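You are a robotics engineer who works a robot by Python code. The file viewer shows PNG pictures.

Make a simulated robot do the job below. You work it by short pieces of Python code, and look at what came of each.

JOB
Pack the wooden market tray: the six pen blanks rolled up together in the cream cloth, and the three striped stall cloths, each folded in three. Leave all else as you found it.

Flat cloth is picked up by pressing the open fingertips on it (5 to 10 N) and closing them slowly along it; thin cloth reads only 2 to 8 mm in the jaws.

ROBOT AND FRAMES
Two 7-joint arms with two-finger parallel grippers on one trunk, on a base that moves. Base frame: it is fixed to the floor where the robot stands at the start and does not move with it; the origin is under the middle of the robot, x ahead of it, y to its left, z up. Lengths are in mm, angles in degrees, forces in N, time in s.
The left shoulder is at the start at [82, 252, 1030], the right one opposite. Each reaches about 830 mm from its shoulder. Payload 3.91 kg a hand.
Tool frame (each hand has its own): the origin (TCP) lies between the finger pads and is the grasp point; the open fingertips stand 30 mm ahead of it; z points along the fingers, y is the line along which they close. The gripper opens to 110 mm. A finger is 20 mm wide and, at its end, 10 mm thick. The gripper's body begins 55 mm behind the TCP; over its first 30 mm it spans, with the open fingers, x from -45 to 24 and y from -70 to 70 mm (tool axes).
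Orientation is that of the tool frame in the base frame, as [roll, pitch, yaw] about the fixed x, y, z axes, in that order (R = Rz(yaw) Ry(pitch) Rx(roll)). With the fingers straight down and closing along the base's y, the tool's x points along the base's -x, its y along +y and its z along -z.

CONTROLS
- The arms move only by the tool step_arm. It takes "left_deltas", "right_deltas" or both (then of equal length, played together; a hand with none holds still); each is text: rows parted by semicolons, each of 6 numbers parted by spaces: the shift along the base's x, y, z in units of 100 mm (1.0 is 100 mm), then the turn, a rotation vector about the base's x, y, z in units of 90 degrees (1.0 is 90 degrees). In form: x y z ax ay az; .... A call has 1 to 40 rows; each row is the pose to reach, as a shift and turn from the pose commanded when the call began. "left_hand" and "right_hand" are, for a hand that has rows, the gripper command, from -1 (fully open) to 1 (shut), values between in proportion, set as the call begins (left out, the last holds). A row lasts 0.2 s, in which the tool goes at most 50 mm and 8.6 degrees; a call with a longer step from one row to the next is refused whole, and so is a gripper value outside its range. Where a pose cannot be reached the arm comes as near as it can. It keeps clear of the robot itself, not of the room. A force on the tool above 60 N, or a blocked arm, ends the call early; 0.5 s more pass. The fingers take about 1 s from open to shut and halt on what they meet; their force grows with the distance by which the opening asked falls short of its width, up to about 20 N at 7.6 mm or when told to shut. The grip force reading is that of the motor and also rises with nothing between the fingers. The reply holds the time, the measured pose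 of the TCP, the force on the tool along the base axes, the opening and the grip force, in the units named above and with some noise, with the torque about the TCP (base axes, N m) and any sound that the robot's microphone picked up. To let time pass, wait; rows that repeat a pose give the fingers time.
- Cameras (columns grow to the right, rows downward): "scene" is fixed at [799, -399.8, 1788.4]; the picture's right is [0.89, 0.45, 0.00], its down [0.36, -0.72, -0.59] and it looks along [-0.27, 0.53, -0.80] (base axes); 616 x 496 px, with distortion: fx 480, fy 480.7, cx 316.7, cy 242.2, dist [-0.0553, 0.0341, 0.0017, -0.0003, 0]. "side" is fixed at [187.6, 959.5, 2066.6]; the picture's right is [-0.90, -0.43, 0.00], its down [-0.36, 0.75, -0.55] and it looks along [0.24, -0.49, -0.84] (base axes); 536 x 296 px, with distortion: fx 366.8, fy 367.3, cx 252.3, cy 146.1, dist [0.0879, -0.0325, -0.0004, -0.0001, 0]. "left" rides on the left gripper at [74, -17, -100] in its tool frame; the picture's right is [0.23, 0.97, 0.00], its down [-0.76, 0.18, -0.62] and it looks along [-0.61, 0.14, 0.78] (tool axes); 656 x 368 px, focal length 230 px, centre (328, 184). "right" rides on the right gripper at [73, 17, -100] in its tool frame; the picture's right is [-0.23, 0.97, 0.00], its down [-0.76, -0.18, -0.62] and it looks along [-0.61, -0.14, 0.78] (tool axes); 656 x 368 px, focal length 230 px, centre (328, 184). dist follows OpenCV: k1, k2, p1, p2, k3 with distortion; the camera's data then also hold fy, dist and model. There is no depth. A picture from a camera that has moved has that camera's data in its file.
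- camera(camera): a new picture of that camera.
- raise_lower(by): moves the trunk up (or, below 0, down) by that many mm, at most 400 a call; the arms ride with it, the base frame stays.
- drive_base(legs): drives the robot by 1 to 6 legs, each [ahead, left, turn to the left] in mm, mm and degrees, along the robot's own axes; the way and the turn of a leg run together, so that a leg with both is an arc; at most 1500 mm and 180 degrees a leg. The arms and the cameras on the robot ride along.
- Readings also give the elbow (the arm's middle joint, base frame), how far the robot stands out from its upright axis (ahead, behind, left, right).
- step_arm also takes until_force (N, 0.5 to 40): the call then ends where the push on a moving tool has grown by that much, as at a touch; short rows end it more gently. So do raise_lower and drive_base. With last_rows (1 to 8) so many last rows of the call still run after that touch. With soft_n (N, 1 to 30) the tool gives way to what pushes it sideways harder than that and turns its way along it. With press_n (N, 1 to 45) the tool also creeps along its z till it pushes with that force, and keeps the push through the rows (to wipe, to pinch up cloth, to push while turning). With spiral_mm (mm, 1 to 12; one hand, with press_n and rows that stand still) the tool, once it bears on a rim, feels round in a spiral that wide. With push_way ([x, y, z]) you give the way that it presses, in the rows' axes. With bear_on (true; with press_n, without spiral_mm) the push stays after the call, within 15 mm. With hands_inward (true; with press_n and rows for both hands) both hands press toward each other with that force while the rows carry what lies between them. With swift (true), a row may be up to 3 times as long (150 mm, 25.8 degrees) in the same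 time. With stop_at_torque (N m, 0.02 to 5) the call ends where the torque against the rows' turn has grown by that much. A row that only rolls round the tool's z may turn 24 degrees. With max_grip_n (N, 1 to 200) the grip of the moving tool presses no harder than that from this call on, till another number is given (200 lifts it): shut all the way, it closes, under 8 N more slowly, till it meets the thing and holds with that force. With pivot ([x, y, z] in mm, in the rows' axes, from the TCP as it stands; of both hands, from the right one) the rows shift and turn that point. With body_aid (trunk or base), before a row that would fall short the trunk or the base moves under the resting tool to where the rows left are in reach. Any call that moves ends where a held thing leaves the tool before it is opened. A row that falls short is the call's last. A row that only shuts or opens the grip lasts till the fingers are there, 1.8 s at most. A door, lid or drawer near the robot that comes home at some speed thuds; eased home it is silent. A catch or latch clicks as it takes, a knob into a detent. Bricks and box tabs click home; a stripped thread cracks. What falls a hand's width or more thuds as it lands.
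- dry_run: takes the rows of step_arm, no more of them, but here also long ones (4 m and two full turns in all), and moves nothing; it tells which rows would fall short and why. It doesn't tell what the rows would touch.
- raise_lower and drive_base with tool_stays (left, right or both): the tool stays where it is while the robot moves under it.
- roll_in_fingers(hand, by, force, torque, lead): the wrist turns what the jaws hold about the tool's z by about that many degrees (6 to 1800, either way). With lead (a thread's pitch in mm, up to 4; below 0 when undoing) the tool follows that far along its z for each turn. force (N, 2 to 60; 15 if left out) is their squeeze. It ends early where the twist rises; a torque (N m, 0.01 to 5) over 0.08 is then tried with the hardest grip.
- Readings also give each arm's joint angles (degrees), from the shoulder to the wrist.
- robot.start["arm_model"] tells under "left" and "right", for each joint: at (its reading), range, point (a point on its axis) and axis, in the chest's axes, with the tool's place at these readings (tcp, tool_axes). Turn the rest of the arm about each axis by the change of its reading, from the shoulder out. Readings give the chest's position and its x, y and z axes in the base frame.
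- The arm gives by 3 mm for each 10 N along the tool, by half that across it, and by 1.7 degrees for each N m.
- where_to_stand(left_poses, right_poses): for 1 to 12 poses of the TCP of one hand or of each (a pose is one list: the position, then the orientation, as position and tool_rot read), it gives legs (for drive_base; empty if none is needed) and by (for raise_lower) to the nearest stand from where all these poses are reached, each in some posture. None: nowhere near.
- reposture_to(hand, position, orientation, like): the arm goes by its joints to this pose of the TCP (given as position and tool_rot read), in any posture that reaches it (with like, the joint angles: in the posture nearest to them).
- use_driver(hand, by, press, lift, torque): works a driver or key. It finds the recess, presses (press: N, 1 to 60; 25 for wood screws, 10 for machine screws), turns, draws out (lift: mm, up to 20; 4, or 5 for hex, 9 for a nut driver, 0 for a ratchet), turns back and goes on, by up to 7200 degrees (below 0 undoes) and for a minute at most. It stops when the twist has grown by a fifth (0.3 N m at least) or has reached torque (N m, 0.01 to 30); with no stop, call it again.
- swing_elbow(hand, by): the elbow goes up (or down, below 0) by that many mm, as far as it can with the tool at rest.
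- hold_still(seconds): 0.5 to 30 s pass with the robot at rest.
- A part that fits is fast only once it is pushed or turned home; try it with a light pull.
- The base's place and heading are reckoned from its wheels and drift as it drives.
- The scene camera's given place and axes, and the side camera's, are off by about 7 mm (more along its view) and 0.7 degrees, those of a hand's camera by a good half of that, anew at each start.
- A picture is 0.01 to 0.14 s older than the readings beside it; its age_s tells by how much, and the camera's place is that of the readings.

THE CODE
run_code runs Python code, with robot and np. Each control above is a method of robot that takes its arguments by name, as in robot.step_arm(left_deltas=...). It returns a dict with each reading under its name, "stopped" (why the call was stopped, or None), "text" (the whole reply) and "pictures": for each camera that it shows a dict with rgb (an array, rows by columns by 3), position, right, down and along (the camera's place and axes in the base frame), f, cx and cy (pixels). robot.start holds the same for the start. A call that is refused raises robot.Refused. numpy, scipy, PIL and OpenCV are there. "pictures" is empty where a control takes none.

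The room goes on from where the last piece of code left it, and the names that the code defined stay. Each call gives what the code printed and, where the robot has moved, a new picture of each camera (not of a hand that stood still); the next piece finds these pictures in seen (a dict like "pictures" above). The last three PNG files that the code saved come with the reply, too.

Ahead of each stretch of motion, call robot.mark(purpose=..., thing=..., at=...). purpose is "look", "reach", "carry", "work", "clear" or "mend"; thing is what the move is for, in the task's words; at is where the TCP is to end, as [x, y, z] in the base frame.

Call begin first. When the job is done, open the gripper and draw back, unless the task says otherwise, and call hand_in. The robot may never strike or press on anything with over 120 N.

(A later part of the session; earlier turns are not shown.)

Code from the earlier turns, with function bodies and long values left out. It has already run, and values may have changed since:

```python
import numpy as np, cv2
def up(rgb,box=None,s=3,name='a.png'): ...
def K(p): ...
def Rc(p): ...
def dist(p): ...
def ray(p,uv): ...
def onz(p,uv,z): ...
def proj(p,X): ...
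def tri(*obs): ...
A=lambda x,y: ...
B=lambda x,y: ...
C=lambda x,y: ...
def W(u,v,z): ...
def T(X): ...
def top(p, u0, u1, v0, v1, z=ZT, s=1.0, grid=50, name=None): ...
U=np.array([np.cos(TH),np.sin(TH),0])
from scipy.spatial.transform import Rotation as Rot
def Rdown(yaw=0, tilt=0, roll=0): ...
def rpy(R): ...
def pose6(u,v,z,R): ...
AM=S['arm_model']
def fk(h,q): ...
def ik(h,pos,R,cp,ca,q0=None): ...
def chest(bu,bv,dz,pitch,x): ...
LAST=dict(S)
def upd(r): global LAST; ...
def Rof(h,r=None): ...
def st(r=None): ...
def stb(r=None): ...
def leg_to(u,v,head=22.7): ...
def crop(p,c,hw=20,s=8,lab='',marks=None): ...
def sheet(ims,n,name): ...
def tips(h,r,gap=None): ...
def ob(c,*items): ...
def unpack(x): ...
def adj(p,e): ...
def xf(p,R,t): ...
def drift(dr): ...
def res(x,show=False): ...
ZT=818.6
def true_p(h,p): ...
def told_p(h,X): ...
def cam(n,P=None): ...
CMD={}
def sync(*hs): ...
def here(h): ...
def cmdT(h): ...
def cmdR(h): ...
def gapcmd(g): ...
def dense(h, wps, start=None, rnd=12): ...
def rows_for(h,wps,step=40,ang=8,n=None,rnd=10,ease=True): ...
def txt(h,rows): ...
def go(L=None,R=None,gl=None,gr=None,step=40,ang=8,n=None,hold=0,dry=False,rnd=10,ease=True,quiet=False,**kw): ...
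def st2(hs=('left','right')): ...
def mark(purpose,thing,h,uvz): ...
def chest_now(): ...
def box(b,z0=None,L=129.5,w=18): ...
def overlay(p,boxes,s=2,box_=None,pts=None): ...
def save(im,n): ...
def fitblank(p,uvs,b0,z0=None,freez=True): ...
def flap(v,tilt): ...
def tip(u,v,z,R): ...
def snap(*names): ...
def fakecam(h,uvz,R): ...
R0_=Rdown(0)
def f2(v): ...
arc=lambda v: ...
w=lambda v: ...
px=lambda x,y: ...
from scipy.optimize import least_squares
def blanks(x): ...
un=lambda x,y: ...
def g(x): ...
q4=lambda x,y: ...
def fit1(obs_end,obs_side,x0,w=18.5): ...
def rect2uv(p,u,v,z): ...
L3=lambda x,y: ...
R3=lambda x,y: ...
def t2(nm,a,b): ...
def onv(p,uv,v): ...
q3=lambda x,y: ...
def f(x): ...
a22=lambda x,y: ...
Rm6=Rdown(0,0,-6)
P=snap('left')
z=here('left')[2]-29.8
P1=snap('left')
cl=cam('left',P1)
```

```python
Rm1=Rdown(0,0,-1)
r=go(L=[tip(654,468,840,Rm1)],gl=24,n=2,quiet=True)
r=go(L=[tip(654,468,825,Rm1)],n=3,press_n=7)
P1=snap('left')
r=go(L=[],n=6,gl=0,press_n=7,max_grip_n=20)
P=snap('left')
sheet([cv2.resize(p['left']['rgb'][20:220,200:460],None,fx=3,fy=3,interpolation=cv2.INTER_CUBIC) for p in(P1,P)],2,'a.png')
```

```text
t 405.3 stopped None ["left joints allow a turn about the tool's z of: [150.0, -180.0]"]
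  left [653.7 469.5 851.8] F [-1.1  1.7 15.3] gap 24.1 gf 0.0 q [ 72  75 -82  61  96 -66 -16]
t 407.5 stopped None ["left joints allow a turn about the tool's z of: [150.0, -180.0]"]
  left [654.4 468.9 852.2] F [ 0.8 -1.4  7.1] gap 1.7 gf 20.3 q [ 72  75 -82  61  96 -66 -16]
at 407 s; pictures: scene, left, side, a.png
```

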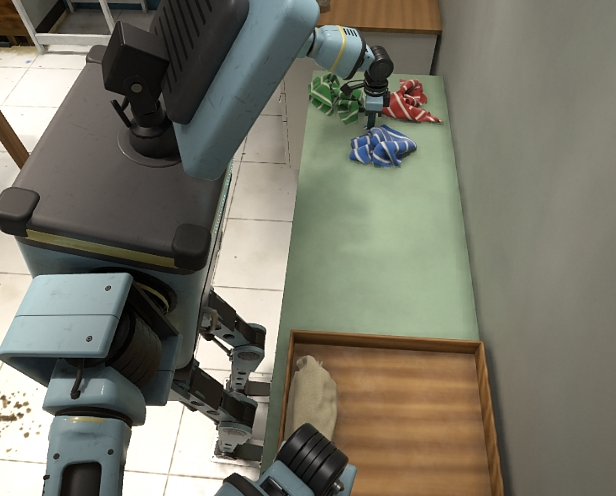

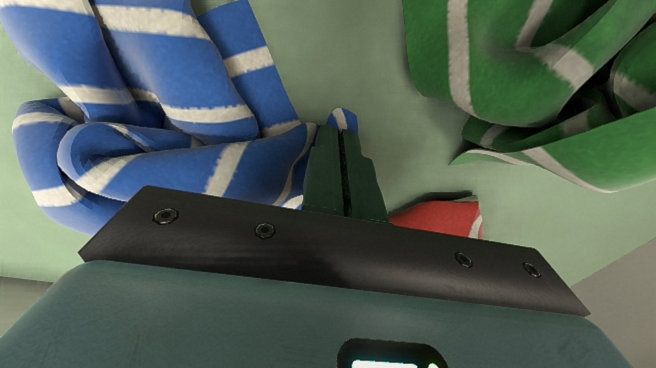

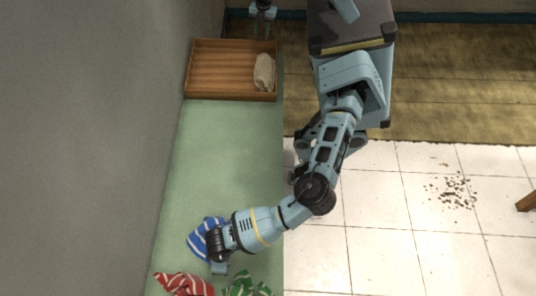

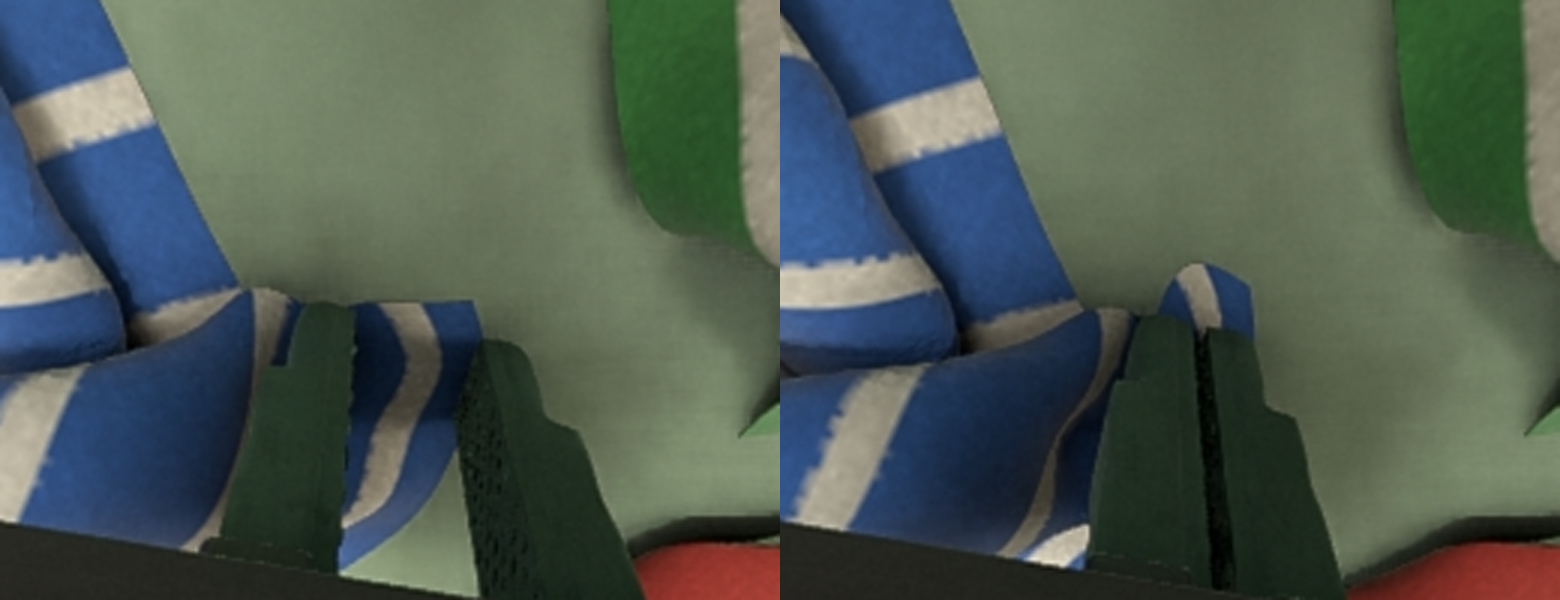

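```python
Lw=[tip(660,440,930,R0_),tip(675,340,1100,Rdown(0,10)),tip(690,120,1240,Rdown(0,30))]
go(L=Lw,dry=True)
mark('carry','blue striped cloth','left',tip(690,120,1240,Rdown(0,30))[0])
r=go(L=Lw,step=35)
P=snap()
up(P['scene']['rgb'],(280,20,500,300),4,'a.png');up(P['side']['rgb'],(150,90,330,296),5,'b.png');up(P['left']['rgb'],None,2,'c.png')
```

```text
dry 16 every row is in reach
t 411.4 stopped None ["left joints allow a turn about the tool's z of: [220.0, -110.0]"]
  left [ 674.2  120.  1263. ] F [ 0.1 -0.2 -0.1] gap 1.7 gf 20.2 q [ 112   66  -56  124   89 -106   55]
at 413 s; pictures: scene, left, side, a.png, b.png, c.png
```

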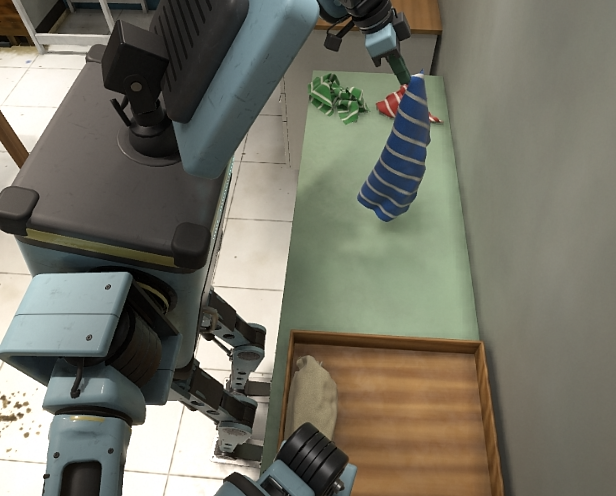

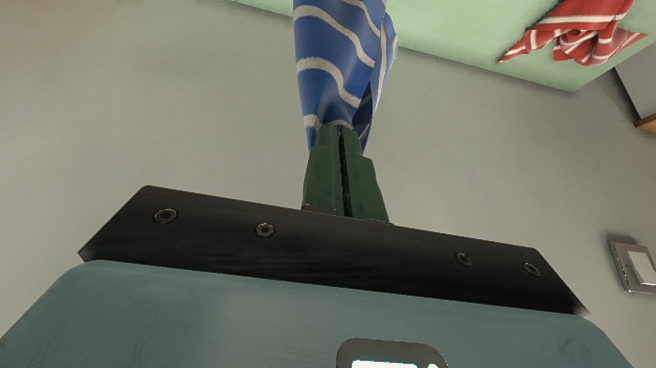

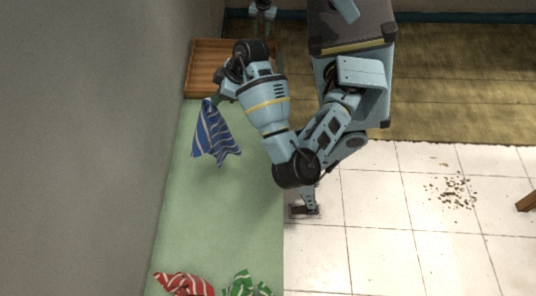

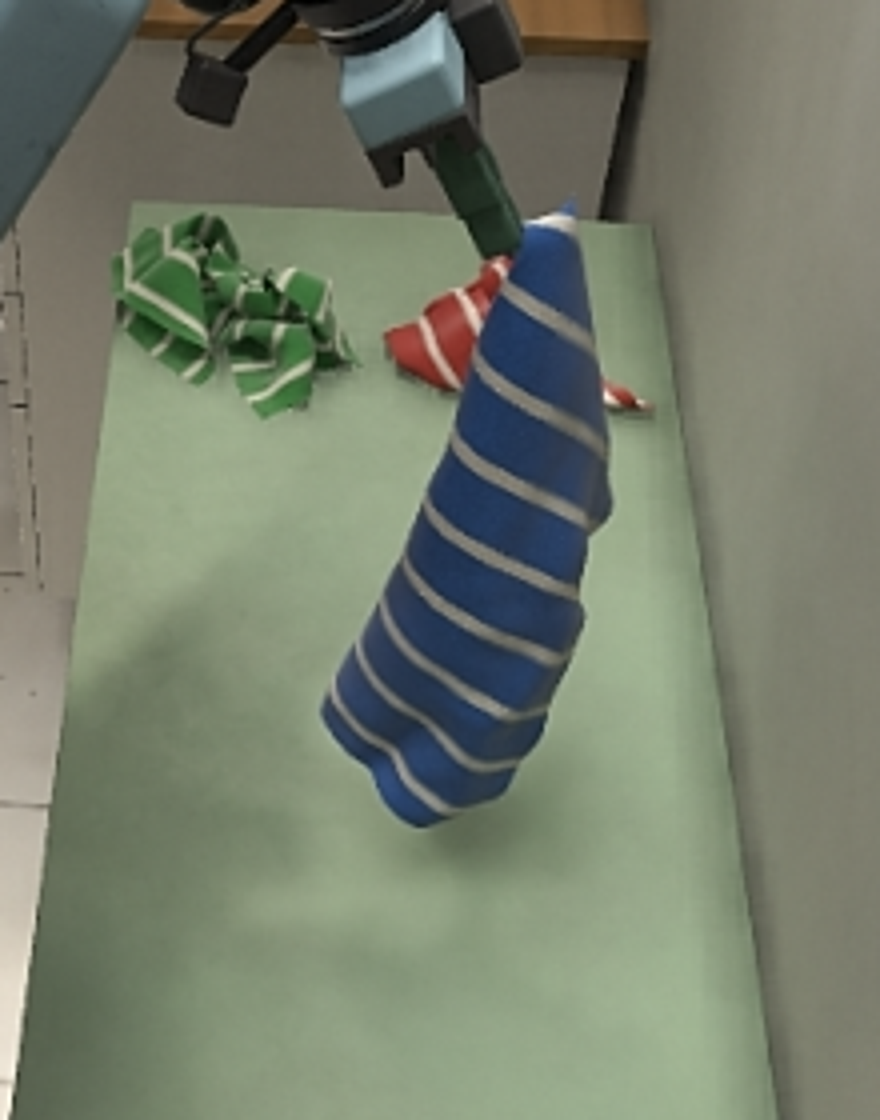

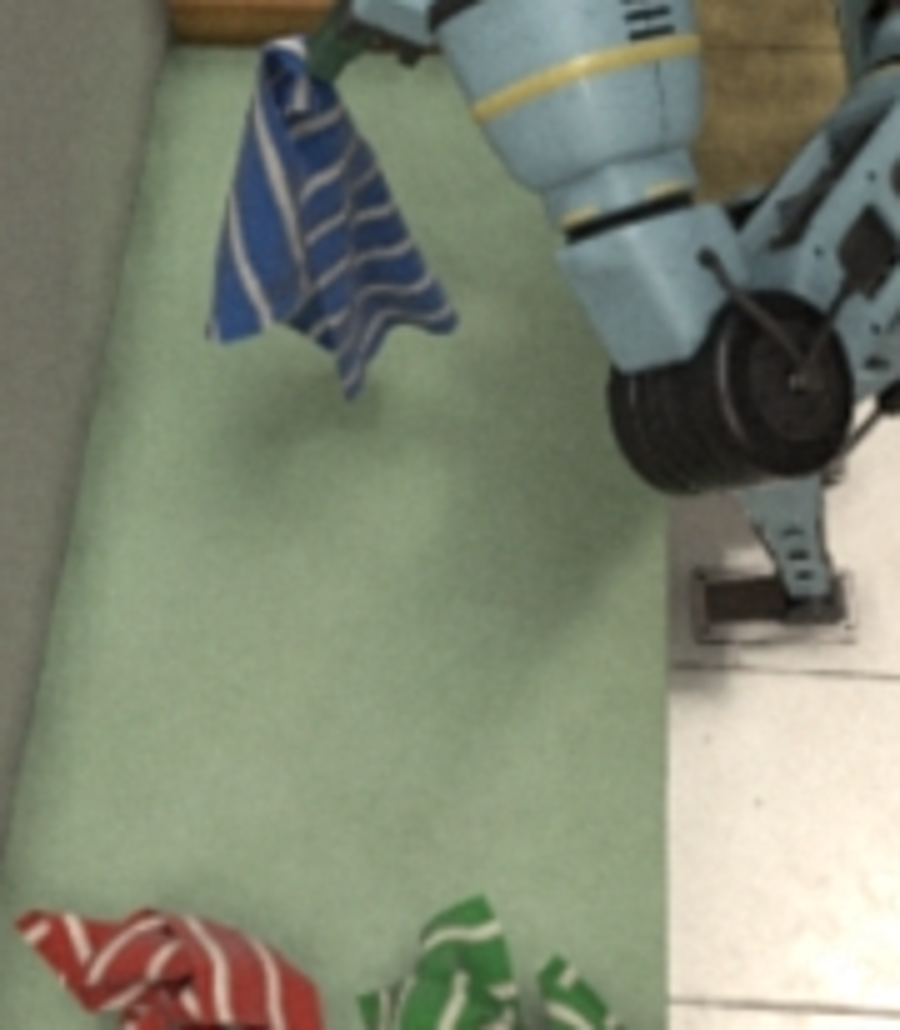

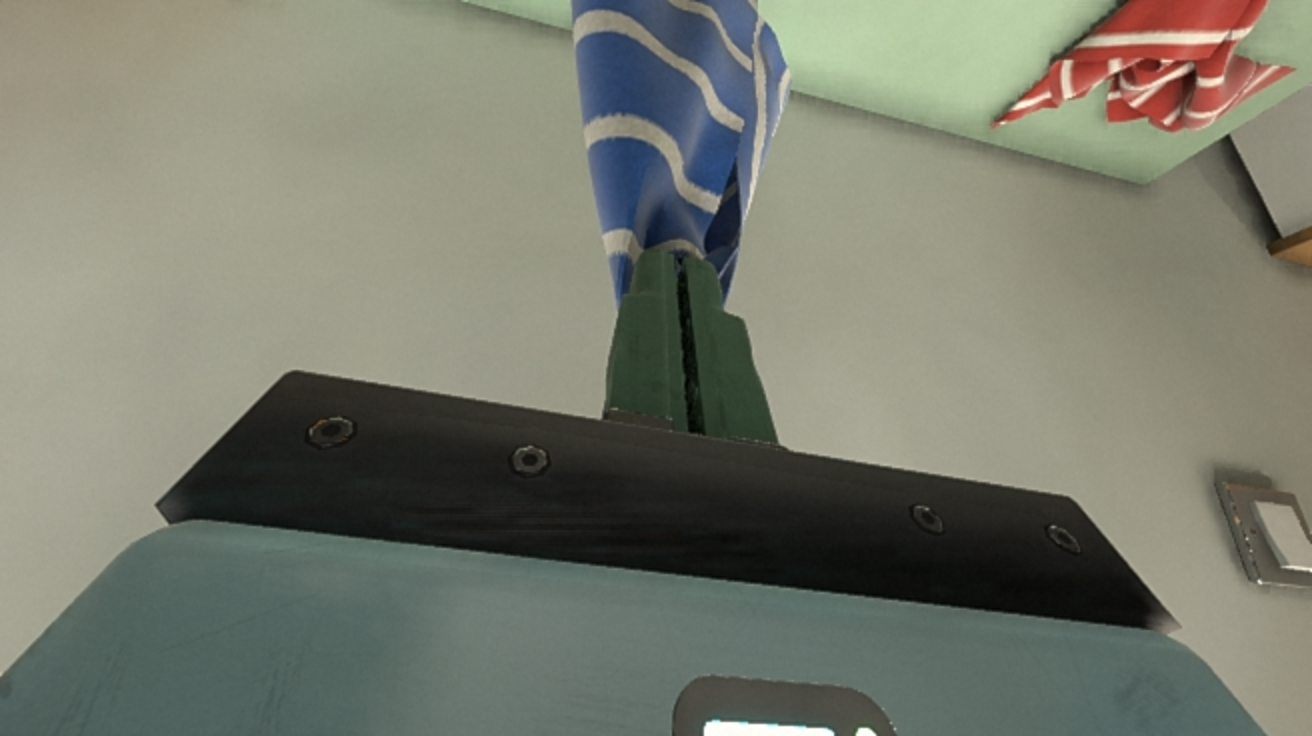

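```python
csn=cam('scene',P);cs=cam('side',P);cl=cam('left',P)
S4=lambda x,y:(280+x/4,20+y/4);D5=lambda x,y:(150+x/5,90+y/5)
print('cams',T(csn['position']).round(0),T(cs['position']).round(0))
A=W(690,120,1237)
for nm,a,b in [('c1',(323,712),(455,322)),('c2',(608,515),(212,335)),('c3',(420,828),(350,397)),('c4',(385,785),(350,397)),('top',(573,198),(272,42))]:
    X,e=tri((csn,S4(*a)),(cs,D5(*b)));print(nm,T(X).round(0),np.round(e,1),round(np.linalg.norm(X-A)))
for d in (200,220,240,260):
    o,dd=ray(cs,D5(306,290));t=np.linspace(800,1500,1400);X=o+t[:,None]*dd;k=np.argmin(np.abs(np.linalg.norm(X-A,axis=1)-d)+1e3*(X[:,2]>1200));print(d,T(X[k]).round(0))
for d in (340,380,400,420):
    o,dd=ray(cs,D5(350,397));t=np.linspace(800,1700,1400);X=o+t[:,None]*dd;k=np.argmin(np.abs(np.linalg.norm(X-A,axis=1)-d)+1e3*(X[:,2]>1200));print('C',d,T(X[k]).round(0),(proj(csn,X[k][None])[0]-[280,20])*4)
def onu(p,uv,u):
    o,d=ray(p,uv);t=(u-o@U)/(d@U);return T(o+d*t)
print('switch',onu(cl,(608,237),899).round(0),onu(cl,(630,293),899).round(0))
up(P['side']['rgb'],(180,90,255,178),12,'b.png')
```

```text
cams [ 583. -681. 1796.] [ 544.  810. 2067.]
c1 [625.  94. 917.] [2.9 2.9] 327
c2 [ 783.  173. 1015.] [4.6 4.6] 246
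c3 [704.  98. 805.] [4.3 4.3] 433
c4 [689. 113. 831.] [15.2 15.2] 406
top [ 720.  123. 1260.] [2.6 2.6] 37
200 [ 715.  151. 1041.]
220 [ 718.  137. 1019.]
240 [722. 124. 999.]
260 [725. 111. 979.]
C 340 [696. 151. 899.] [430.13621673 670.02280039]
C 380 [701. 127. 857.] [431.57355693 741.03498527]
C 400 [704. 116. 837.] [432.24189526 774.80639197]
C 420 [706. 105. 817.] [432.89071731 808.08108742]
switch [ 899.  700. 1186.] [ 899.  705. 1282.]
at 413 s; pictures: b.png
```

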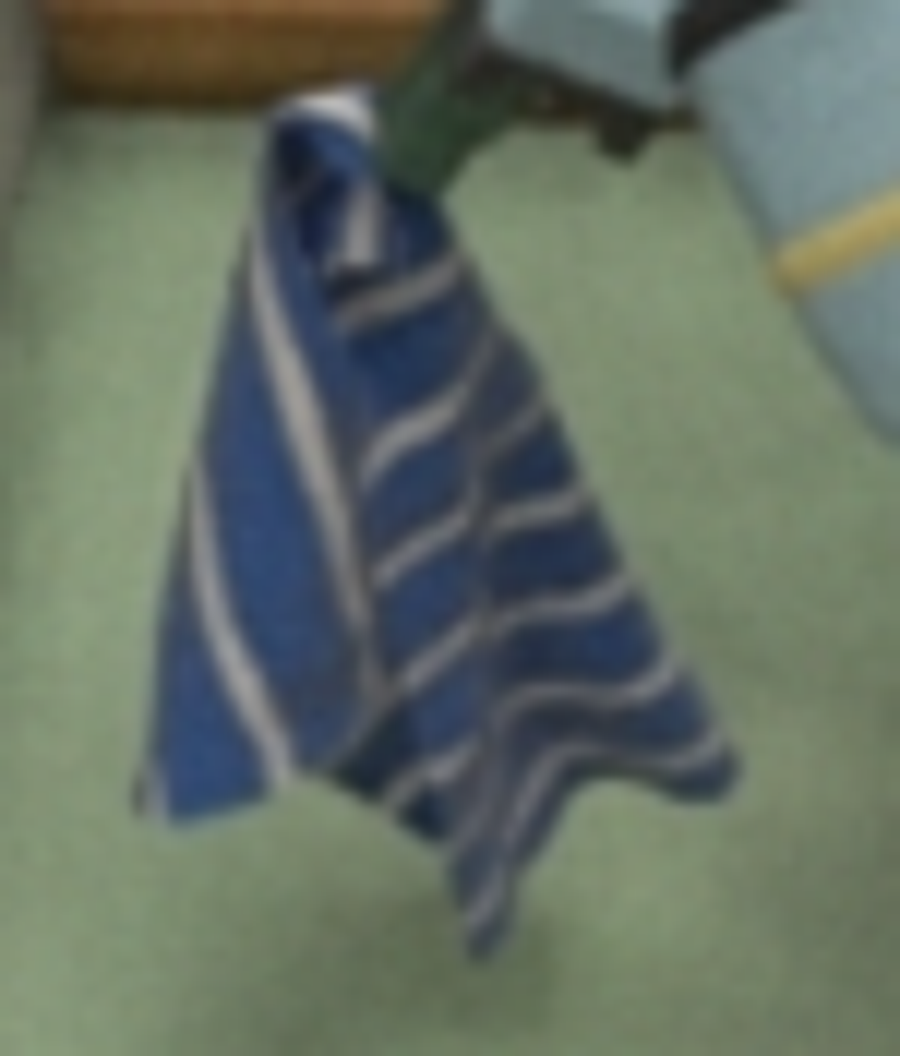

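```python
def Rz_t(R,a): return R@Rot.from_euler('z',-a,degrees=True).as_matrix()   # a>0: counter-clockwise seen from above
Rl=Rz_t(Rdown(-10,35),70)
Lw=[tip(700,0,1245,Rl)]
Rr=Rdown(45,70)
Rw=[((560,-420,1020),Rdown(60,25)),tip(610,-110,1010,Rr)]
go(L=Lw,R=Rw,dry=True)
```

```text
dry 12 right hand would fall short: row 3, 4, 5, 6, 7, 8, 9, 10, 11, 12 (row 3: joint 4 at its end (1 is at the shoulder); short by 30.0 mm and 6.0 degrees; another posture of the arm reaches the last pose; with body_aid the robot looks for a place from which the rows are in reach)
at 416 s; pictures: scene, side
```

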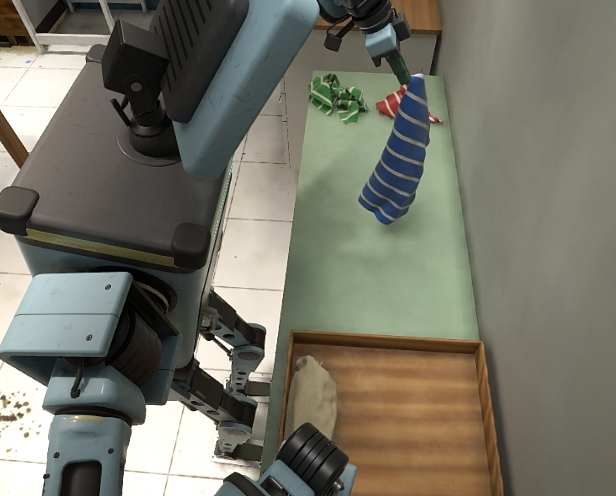

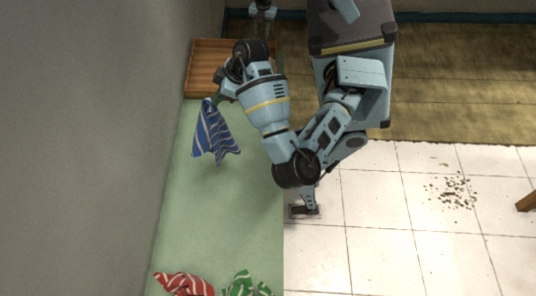

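```python
Lw=[tip(715,30,1245,Rl)]
Rw=[((660,-420,1000),Rdown(65,15)),((665,-230,1015),Rdown(52,45)),tip(635,-75,1010,Rr)]
r=go(L=Lw,R=Rw,dry=True)
if 'every row' in r['text']:
    mark('reach','blue striped cloth, second corner','right',tip(635,-75,1010,Rr)[0])
    r=go(L=Lw,R=Rw,gr=45,hold=3)
    P=snap()
    up(P['scene']['rgb'],(280,20,500,300),4,'a.png');up(P['side']['rgb'],(160,60,280,180),8,'b.png');up(np.ascontiguousarray(P['right']['rgb'][::-1,::-1]),None,2,'c.png')
```

```text
dry 14 every row is in reach
t 419.5 stopped None ["left joints allow a turn about the tool's z of: [300.0, -40.0]", "right joints allow a turn about the tool's z of: [150.0, -140.0]"]
  left [ 697.1   33.3 1265.6] F [-0.  -0.3  0.1] gap 1.7 gf 20.0 q [ 112   54  -57  124   84 -102  127]
  right [ 615.2  -94.8 1020.4] F [ 0.9  0.3 -0.2] gap 45.6 gf 0.1 q [ 77  16 -98 129  -8 -73  78]
at 421 s; pictures: scene, right, left, side, a.png, b.png, c.png
```

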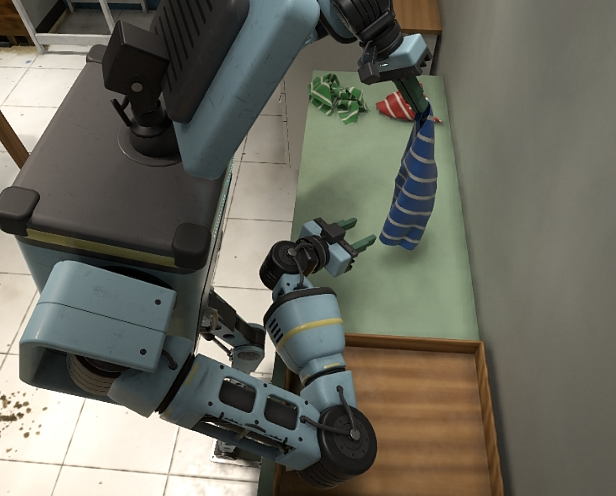

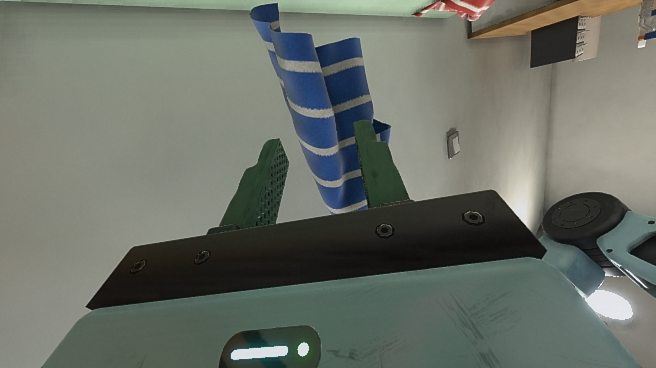

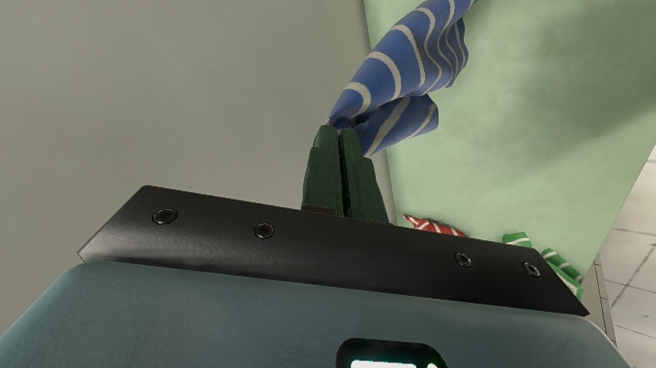

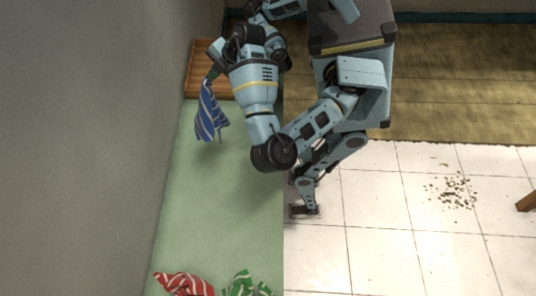

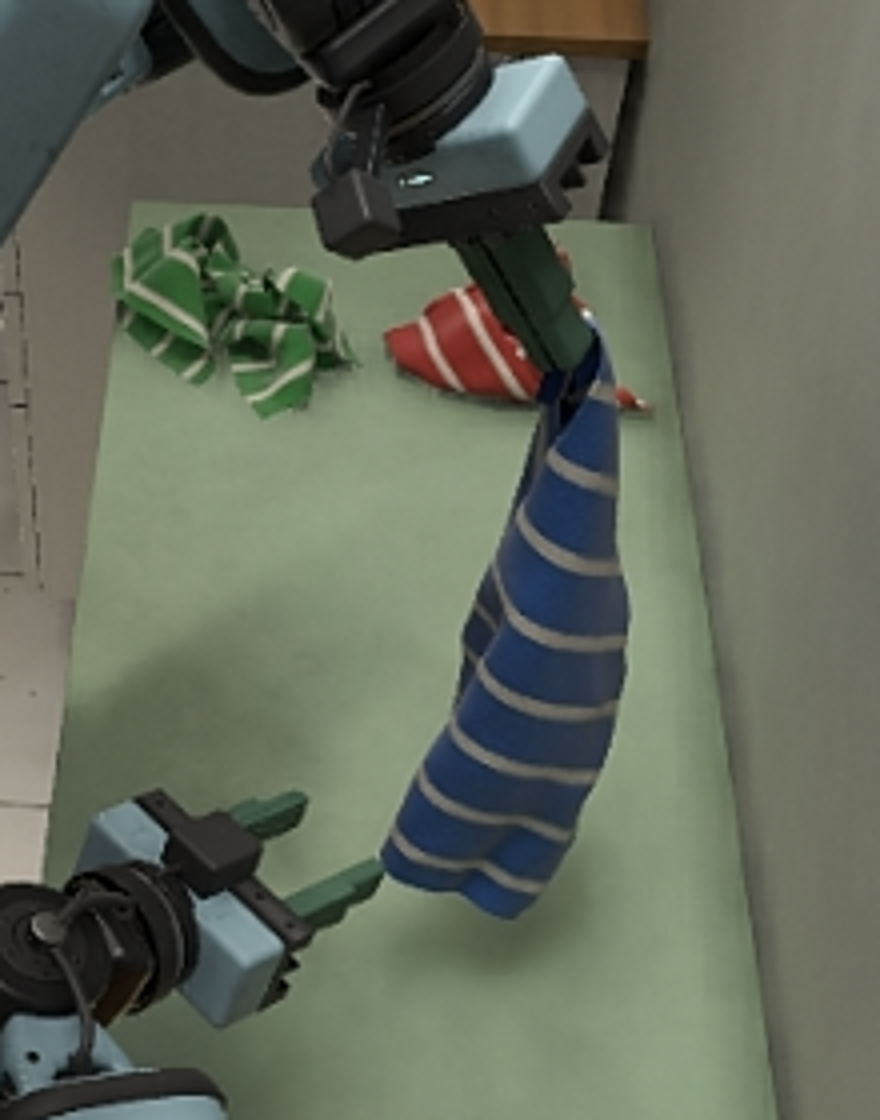

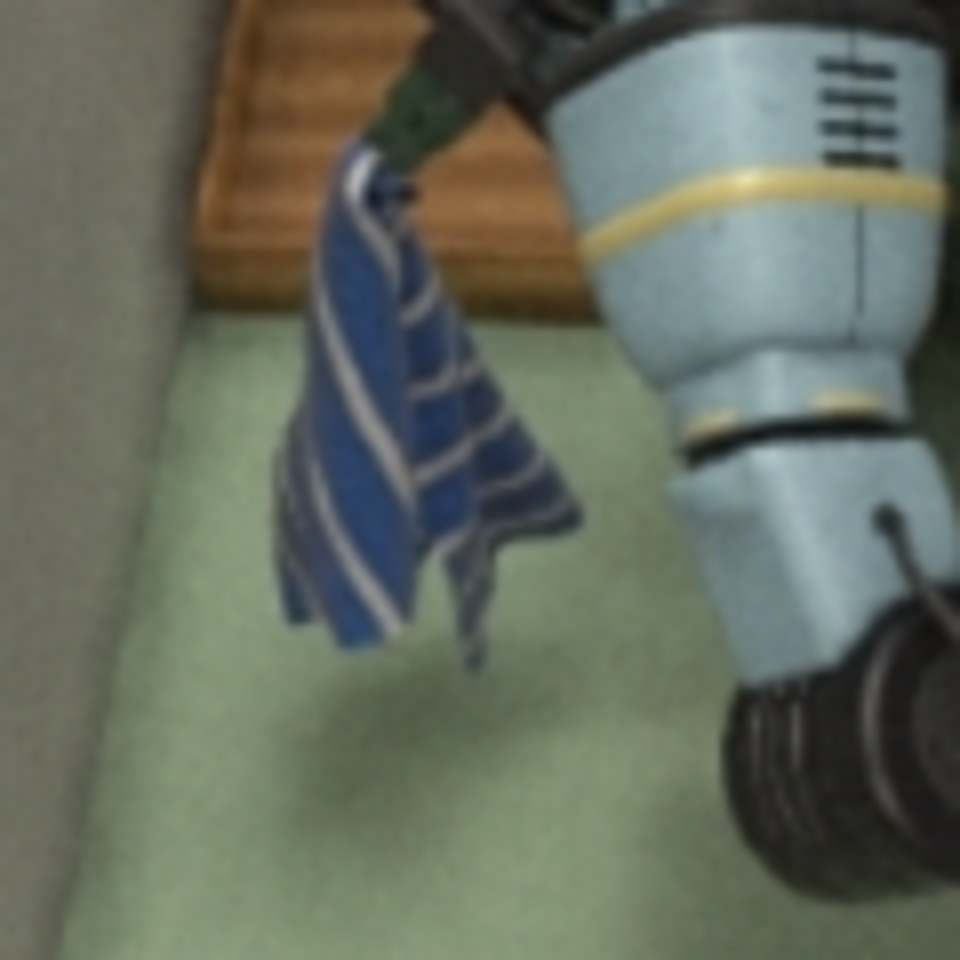

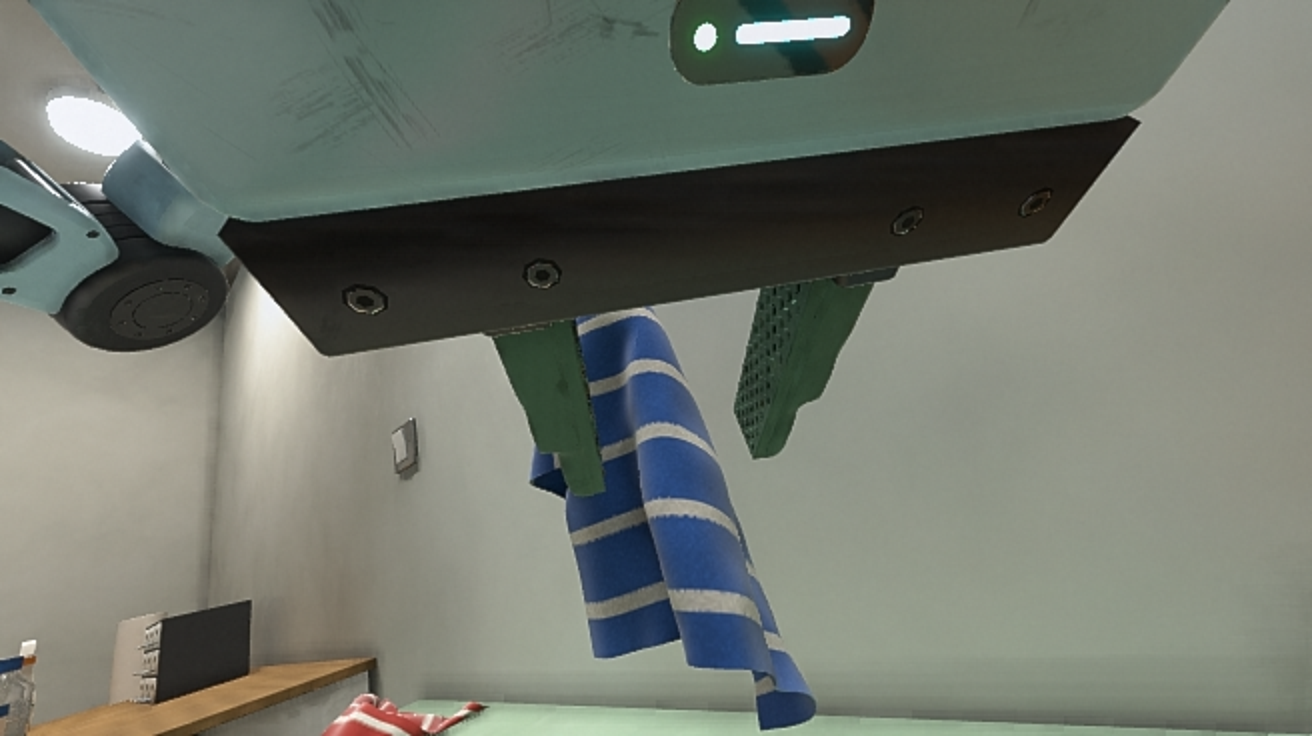

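```python
csn=cam('scene',P);cs=cam('side',P);cl=cam('left',P);cr=cam('right',P)
F2=lambda x,y:(656-x/2,368-y/2);D8=lambda x,y:(160+x/8,60+y/8)
A=W(715,30,1242)
for nm,obs in [('D',[(cr,F2(595,657)),(cs,D8(475,668))]),('valley',[(cr,F2(680,640)),(cs,D8(492,545))]),('c1',[(cr,F2(700,667)),(cs,D8(582,520)),(csn,S4(383,865))]),('Bpanel',[(cr,F2(532,483)),(cs,D8(345,645))]),('low',[(cr,F2(815,715)),(csn,S4(512,917))]),('e2 s8',[(cr,F2(572,538)),(cs,D8(447,548))])]:
    X,e=tri(*obs);print(nm,T(X).round(0),np.round(e,1),round(np.linalg.norm(X-A)))
st()
up(P['left']['rgb'],(300,0,500,180),6,'a.png')
```

```text
D [704.  59. 929.] [1.3 1.3] 314
valley [702.  -6. 937.] [1.9 1.9] 307
c1 [665. -33. 934.] [7.3 5.6 2.4] 319
Bpanel [ 739.  130. 1041.] [8.5 8.5] 226
low [742. -36. 893.] [3.3 3.3] 357
e2 s8 [706.  50. 997.] [12. 12.] 246
t 419.5 stopped None
  left [ 692.1   37.3 1267. ] rot [-146.9   11.2  -93.7] F [-0.  -0.3  0.1] gap 1.7 gf 20.0 q [ 112   54  -57  124   84 -102  127] elb [ 505.  309. 1267.]
  right [ 606.4  -92.9 1015.5] rot [ 178.7   69.8 -113.4] F [ 0.9  0.3 -0.2] gap 45.6 gf 0.1 q [ 77  16 -98 129  -8 -73  78] elb [ 585. -510. 1068.]
at 421 s; pictures: a.png
```

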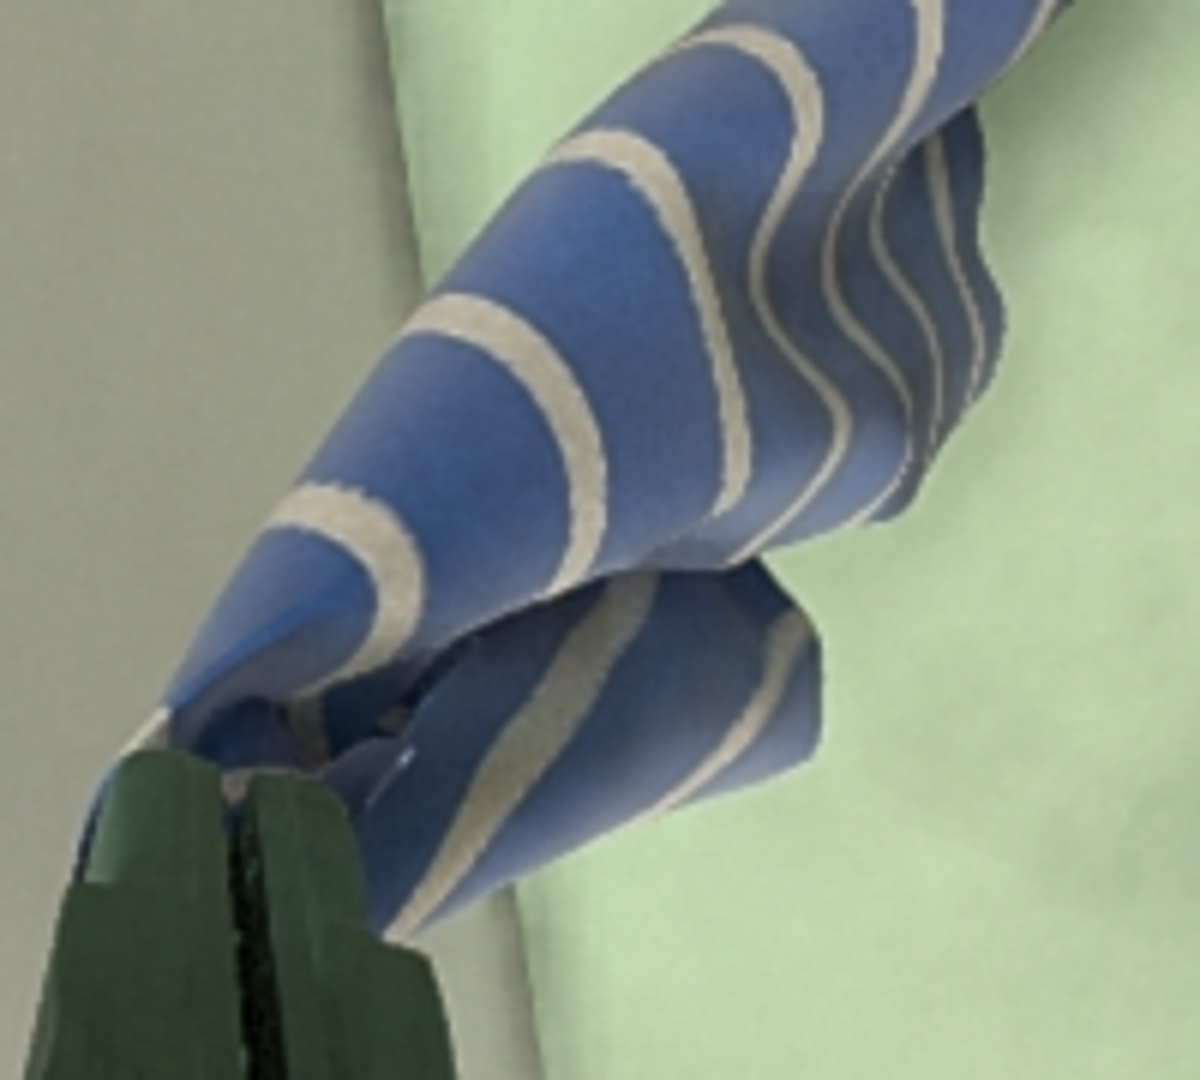

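```python
Rl2=Rz_t(Rdown(-95,60),-135)
Lw=[tip(725,55,1245,Rz_t(Rdown(-40,40),0)),tip(728,60,1240,Rz_t(Rdown(-70,50),-70)),tip(725,50,1235,Rl2)]
r=go(L=Lw,dry=True,ang=8.3)
```

```text
dry 34 left hand would fall short: row 23, 24, 25, 26, 27, 28, 29, 30 (row 23: joint 1, 7 at its end (1 is at the shoulder); short by 1.0 mm and 81.0 degrees; another posture of the arm reaches the last pose; with body_aid the robot looks for a place from which the rows are in reach)
at 422 s; pictures: scene, side
```

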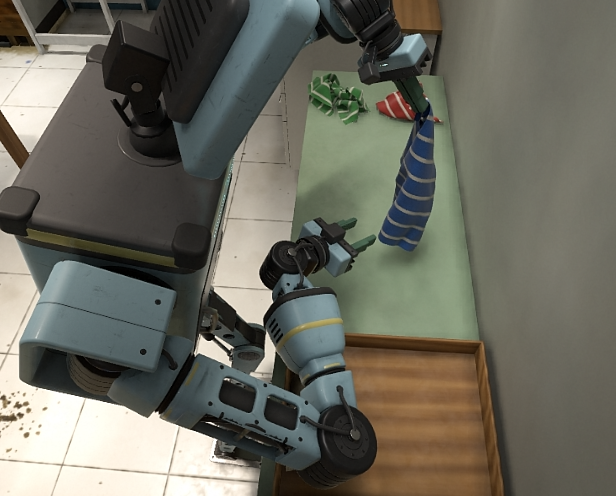

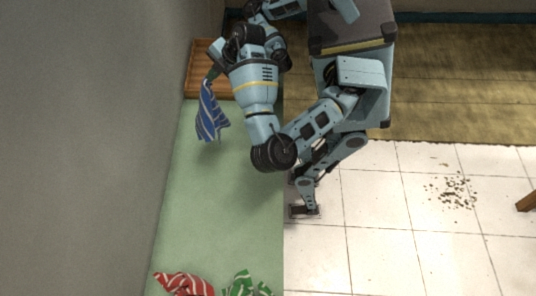

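```python
def dry(L=None,R=None,**k):
    import io,contextlib
    with contextlib.redirect_stdout(io.StringIO()): r=go(L=L,R=R,dry=True,**k)
    return r['text'][:260]
for az,tl,ro in [(-70,60,-125),(-60,60,-135),(-75,50,-110),(-50,55,-135)]:
    Rl2=Rz_t(Rdown(az,tl),ro)
    Lw=[tip(725,45,1245,Rz_t(Rdown(-30,40),0)),tip(728,45,1240,Rz_t(Rdown((az-30)/2,50),ro/2)),tip(725,30,1235,Rl2)]
    print(az,tl,ro,dry(L=Lw,ang=8.3))
```

```text
-70 60 -125 left hand would fall short: row 24, 25, 26, 27, 28, 29, 30, 31 (row 24: joint 1, 7 at its end (1 is at the shoulder); short by 1.0 mm and 85.0 degrees; another posture of the arm reaches the last pose; with body_aid the robot looks for a place from which the r
-60 60 -135 left hand would fall short: row 23, 24, 25, 26, 27, 28, 29, 30, 31 (row 23: joint 1, 7 at its end (1 is at the shoulder); short by 1.0 mm and 101.0 degrees; another posture of the arm reaches the last pose; with body_aid the robot looks for a place from which 
-75 50 -110 left hand would fall short: row 23, 24, 25, 26, 27, 28, 29 (row 23: joint 1, 7 at its end (1 is at the shoulder); short by 2.0 mm and 86.0 degrees; another posture of the arm reaches the last pose; with body_aid the robot looks for a place from which the rows 
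-50 55 -135 left hand would fall short: row 23, 24, 25, 26, 27, 28, 29, 30 (row 23: joint 1, 7 at its end (1 is at the shoulder); short by 3.0 mm and 103.0 degrees; another posture of the arm reaches the last pose; with body_aid the robot looks for a place from which the
at 422 s; pictures: scene, side
```

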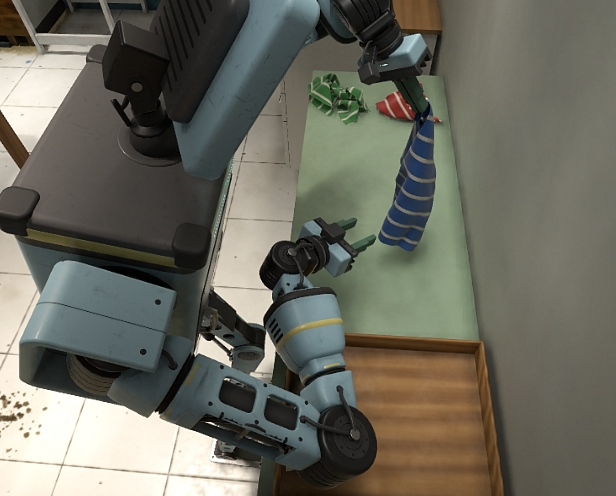

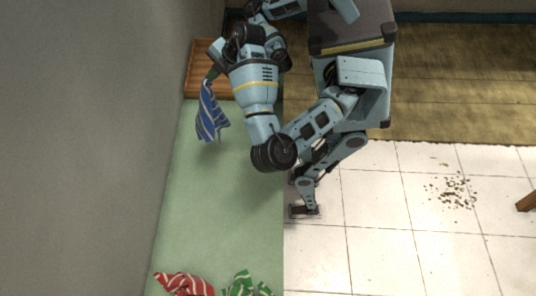

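```python
def jpath(h,wps,every=3,**k):
    rows=rows_for(h,wps,**k);cp,ca=chest_now();q=np.array(LAST[h+'_joint angles'],float);rg=np.array(AM[h]['range'])
    for i,(p,R) in enumerate(rows):
        pl=ca.T@(p-cp);Rl_=ca.T@R;q0=q.copy()
        def f(q):
            pp,Rr_,_=fk(h,q);return np.r_[(pp-pl),Rot.from_matrix(Rr_@Rl_.T).as_rotvec()*300,(q-q0)*0.02]
        s=least_squares(f,np.clip(q0,rg[:,0]+.1,rg[:,1]-.1),bounds=(rg[:,0],rg[:,1]),max_nfev=40);q=s.x
        if i%every==0 or i==len(rows)-1: print(i+1,q.round(0),round(np.linalg.norm(s.fun[:6]),1))
az,tl,ro=-70,60,-125
Rl2=Rz_t(Rdown(az,tl),ro)
Lw=[tip(725,45,1245,Rz_t(Rdown(-30,40),0)),tip(728,45,1240,Rz_t(Rdown((az-30)/2,50),ro/2)),tip(725,30,1235,Rl2)]
jpath('left',Lw,ang=8.3)
```

```text
1 [ 112.   54.  -57.  124.   84. -101.  122.] 0.0
4 [110.  57. -56. 125.  84. -96.  96.] 0.0
7 [108.  60. -55. 125.  86. -91.  69.] 0.0
10 [107.  62. -54. 123.  89. -87.  41.] 0.0
13 [104.  65. -52. 123.  91. -82.  14.] 0.0
16 [100.  68. -50. 123.  94. -75. -13.] 0.0
19 [ 96.  70. -48. 121.  99. -71. -42.] 0.0
22 [ 93.  71. -46. 119. 105. -68. -71.] 0.0
25 [  87.   72.  -43.  118.  110.  -63. -101.] 0.0
28 [  83.   70.  -40.  115.  116.  -64. -130.] 0.0
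31 [  80.   67.  -37.  111.  120.  -68. -153.] 0.0
at 422 s; pictures: none, as the robot has not moved
```

```python
def txt(h,rows):
    p0,R0=CMD[h];out=[];prev=np.zeros(3)
    for p,R in rows:
        v=Rot.from_matrix(R@R0.T).as_rotvec();a=np.linalg.norm(v)
        if a>1e-6:
            v2=v*(a-2*np.pi)/a
            if np.linalg.norm(v2-prev)<np.linalg.norm(v-prev): v=v2
        prev=v;out.append(' '.join('%.5f'%x for x in np.r_[(p-p0)/100,v/(np.pi/2)]))
    return '; '.join(out)
t=dry(L=Lw,ang=8.3);print(t)
if 'every row' in t:
    mark('work','blue striped cloth, unfurling','left',tip(725,30,1235,Rl2)[0])
    r=go(L=Lw,ang=8.3,hold=2)
    P=snap()
    up(P['scene']['rgb'],(280,20,500,300),4,'a.png');up(P['side']['rgb'],(160,60,280,180),8,'b.png');up(np.ascontiguousarray(P['right']['rgb'][::-1,::-1]),None,2,'c.png')
```

```text
every row is in reach
t 428.4 stopped None ["left joints allow a turn about the tool's z of: [20.0, -330.0]"]
  left [ 715.6   54.1 1246.5] F [ 0.5 -0.4  0.5] gap 1.7 gf 19.7 q [  80   68  -37  111  120  -67 -154]
at 430 s; pictures: scene, left, side, a.png, b.png, c.png
```

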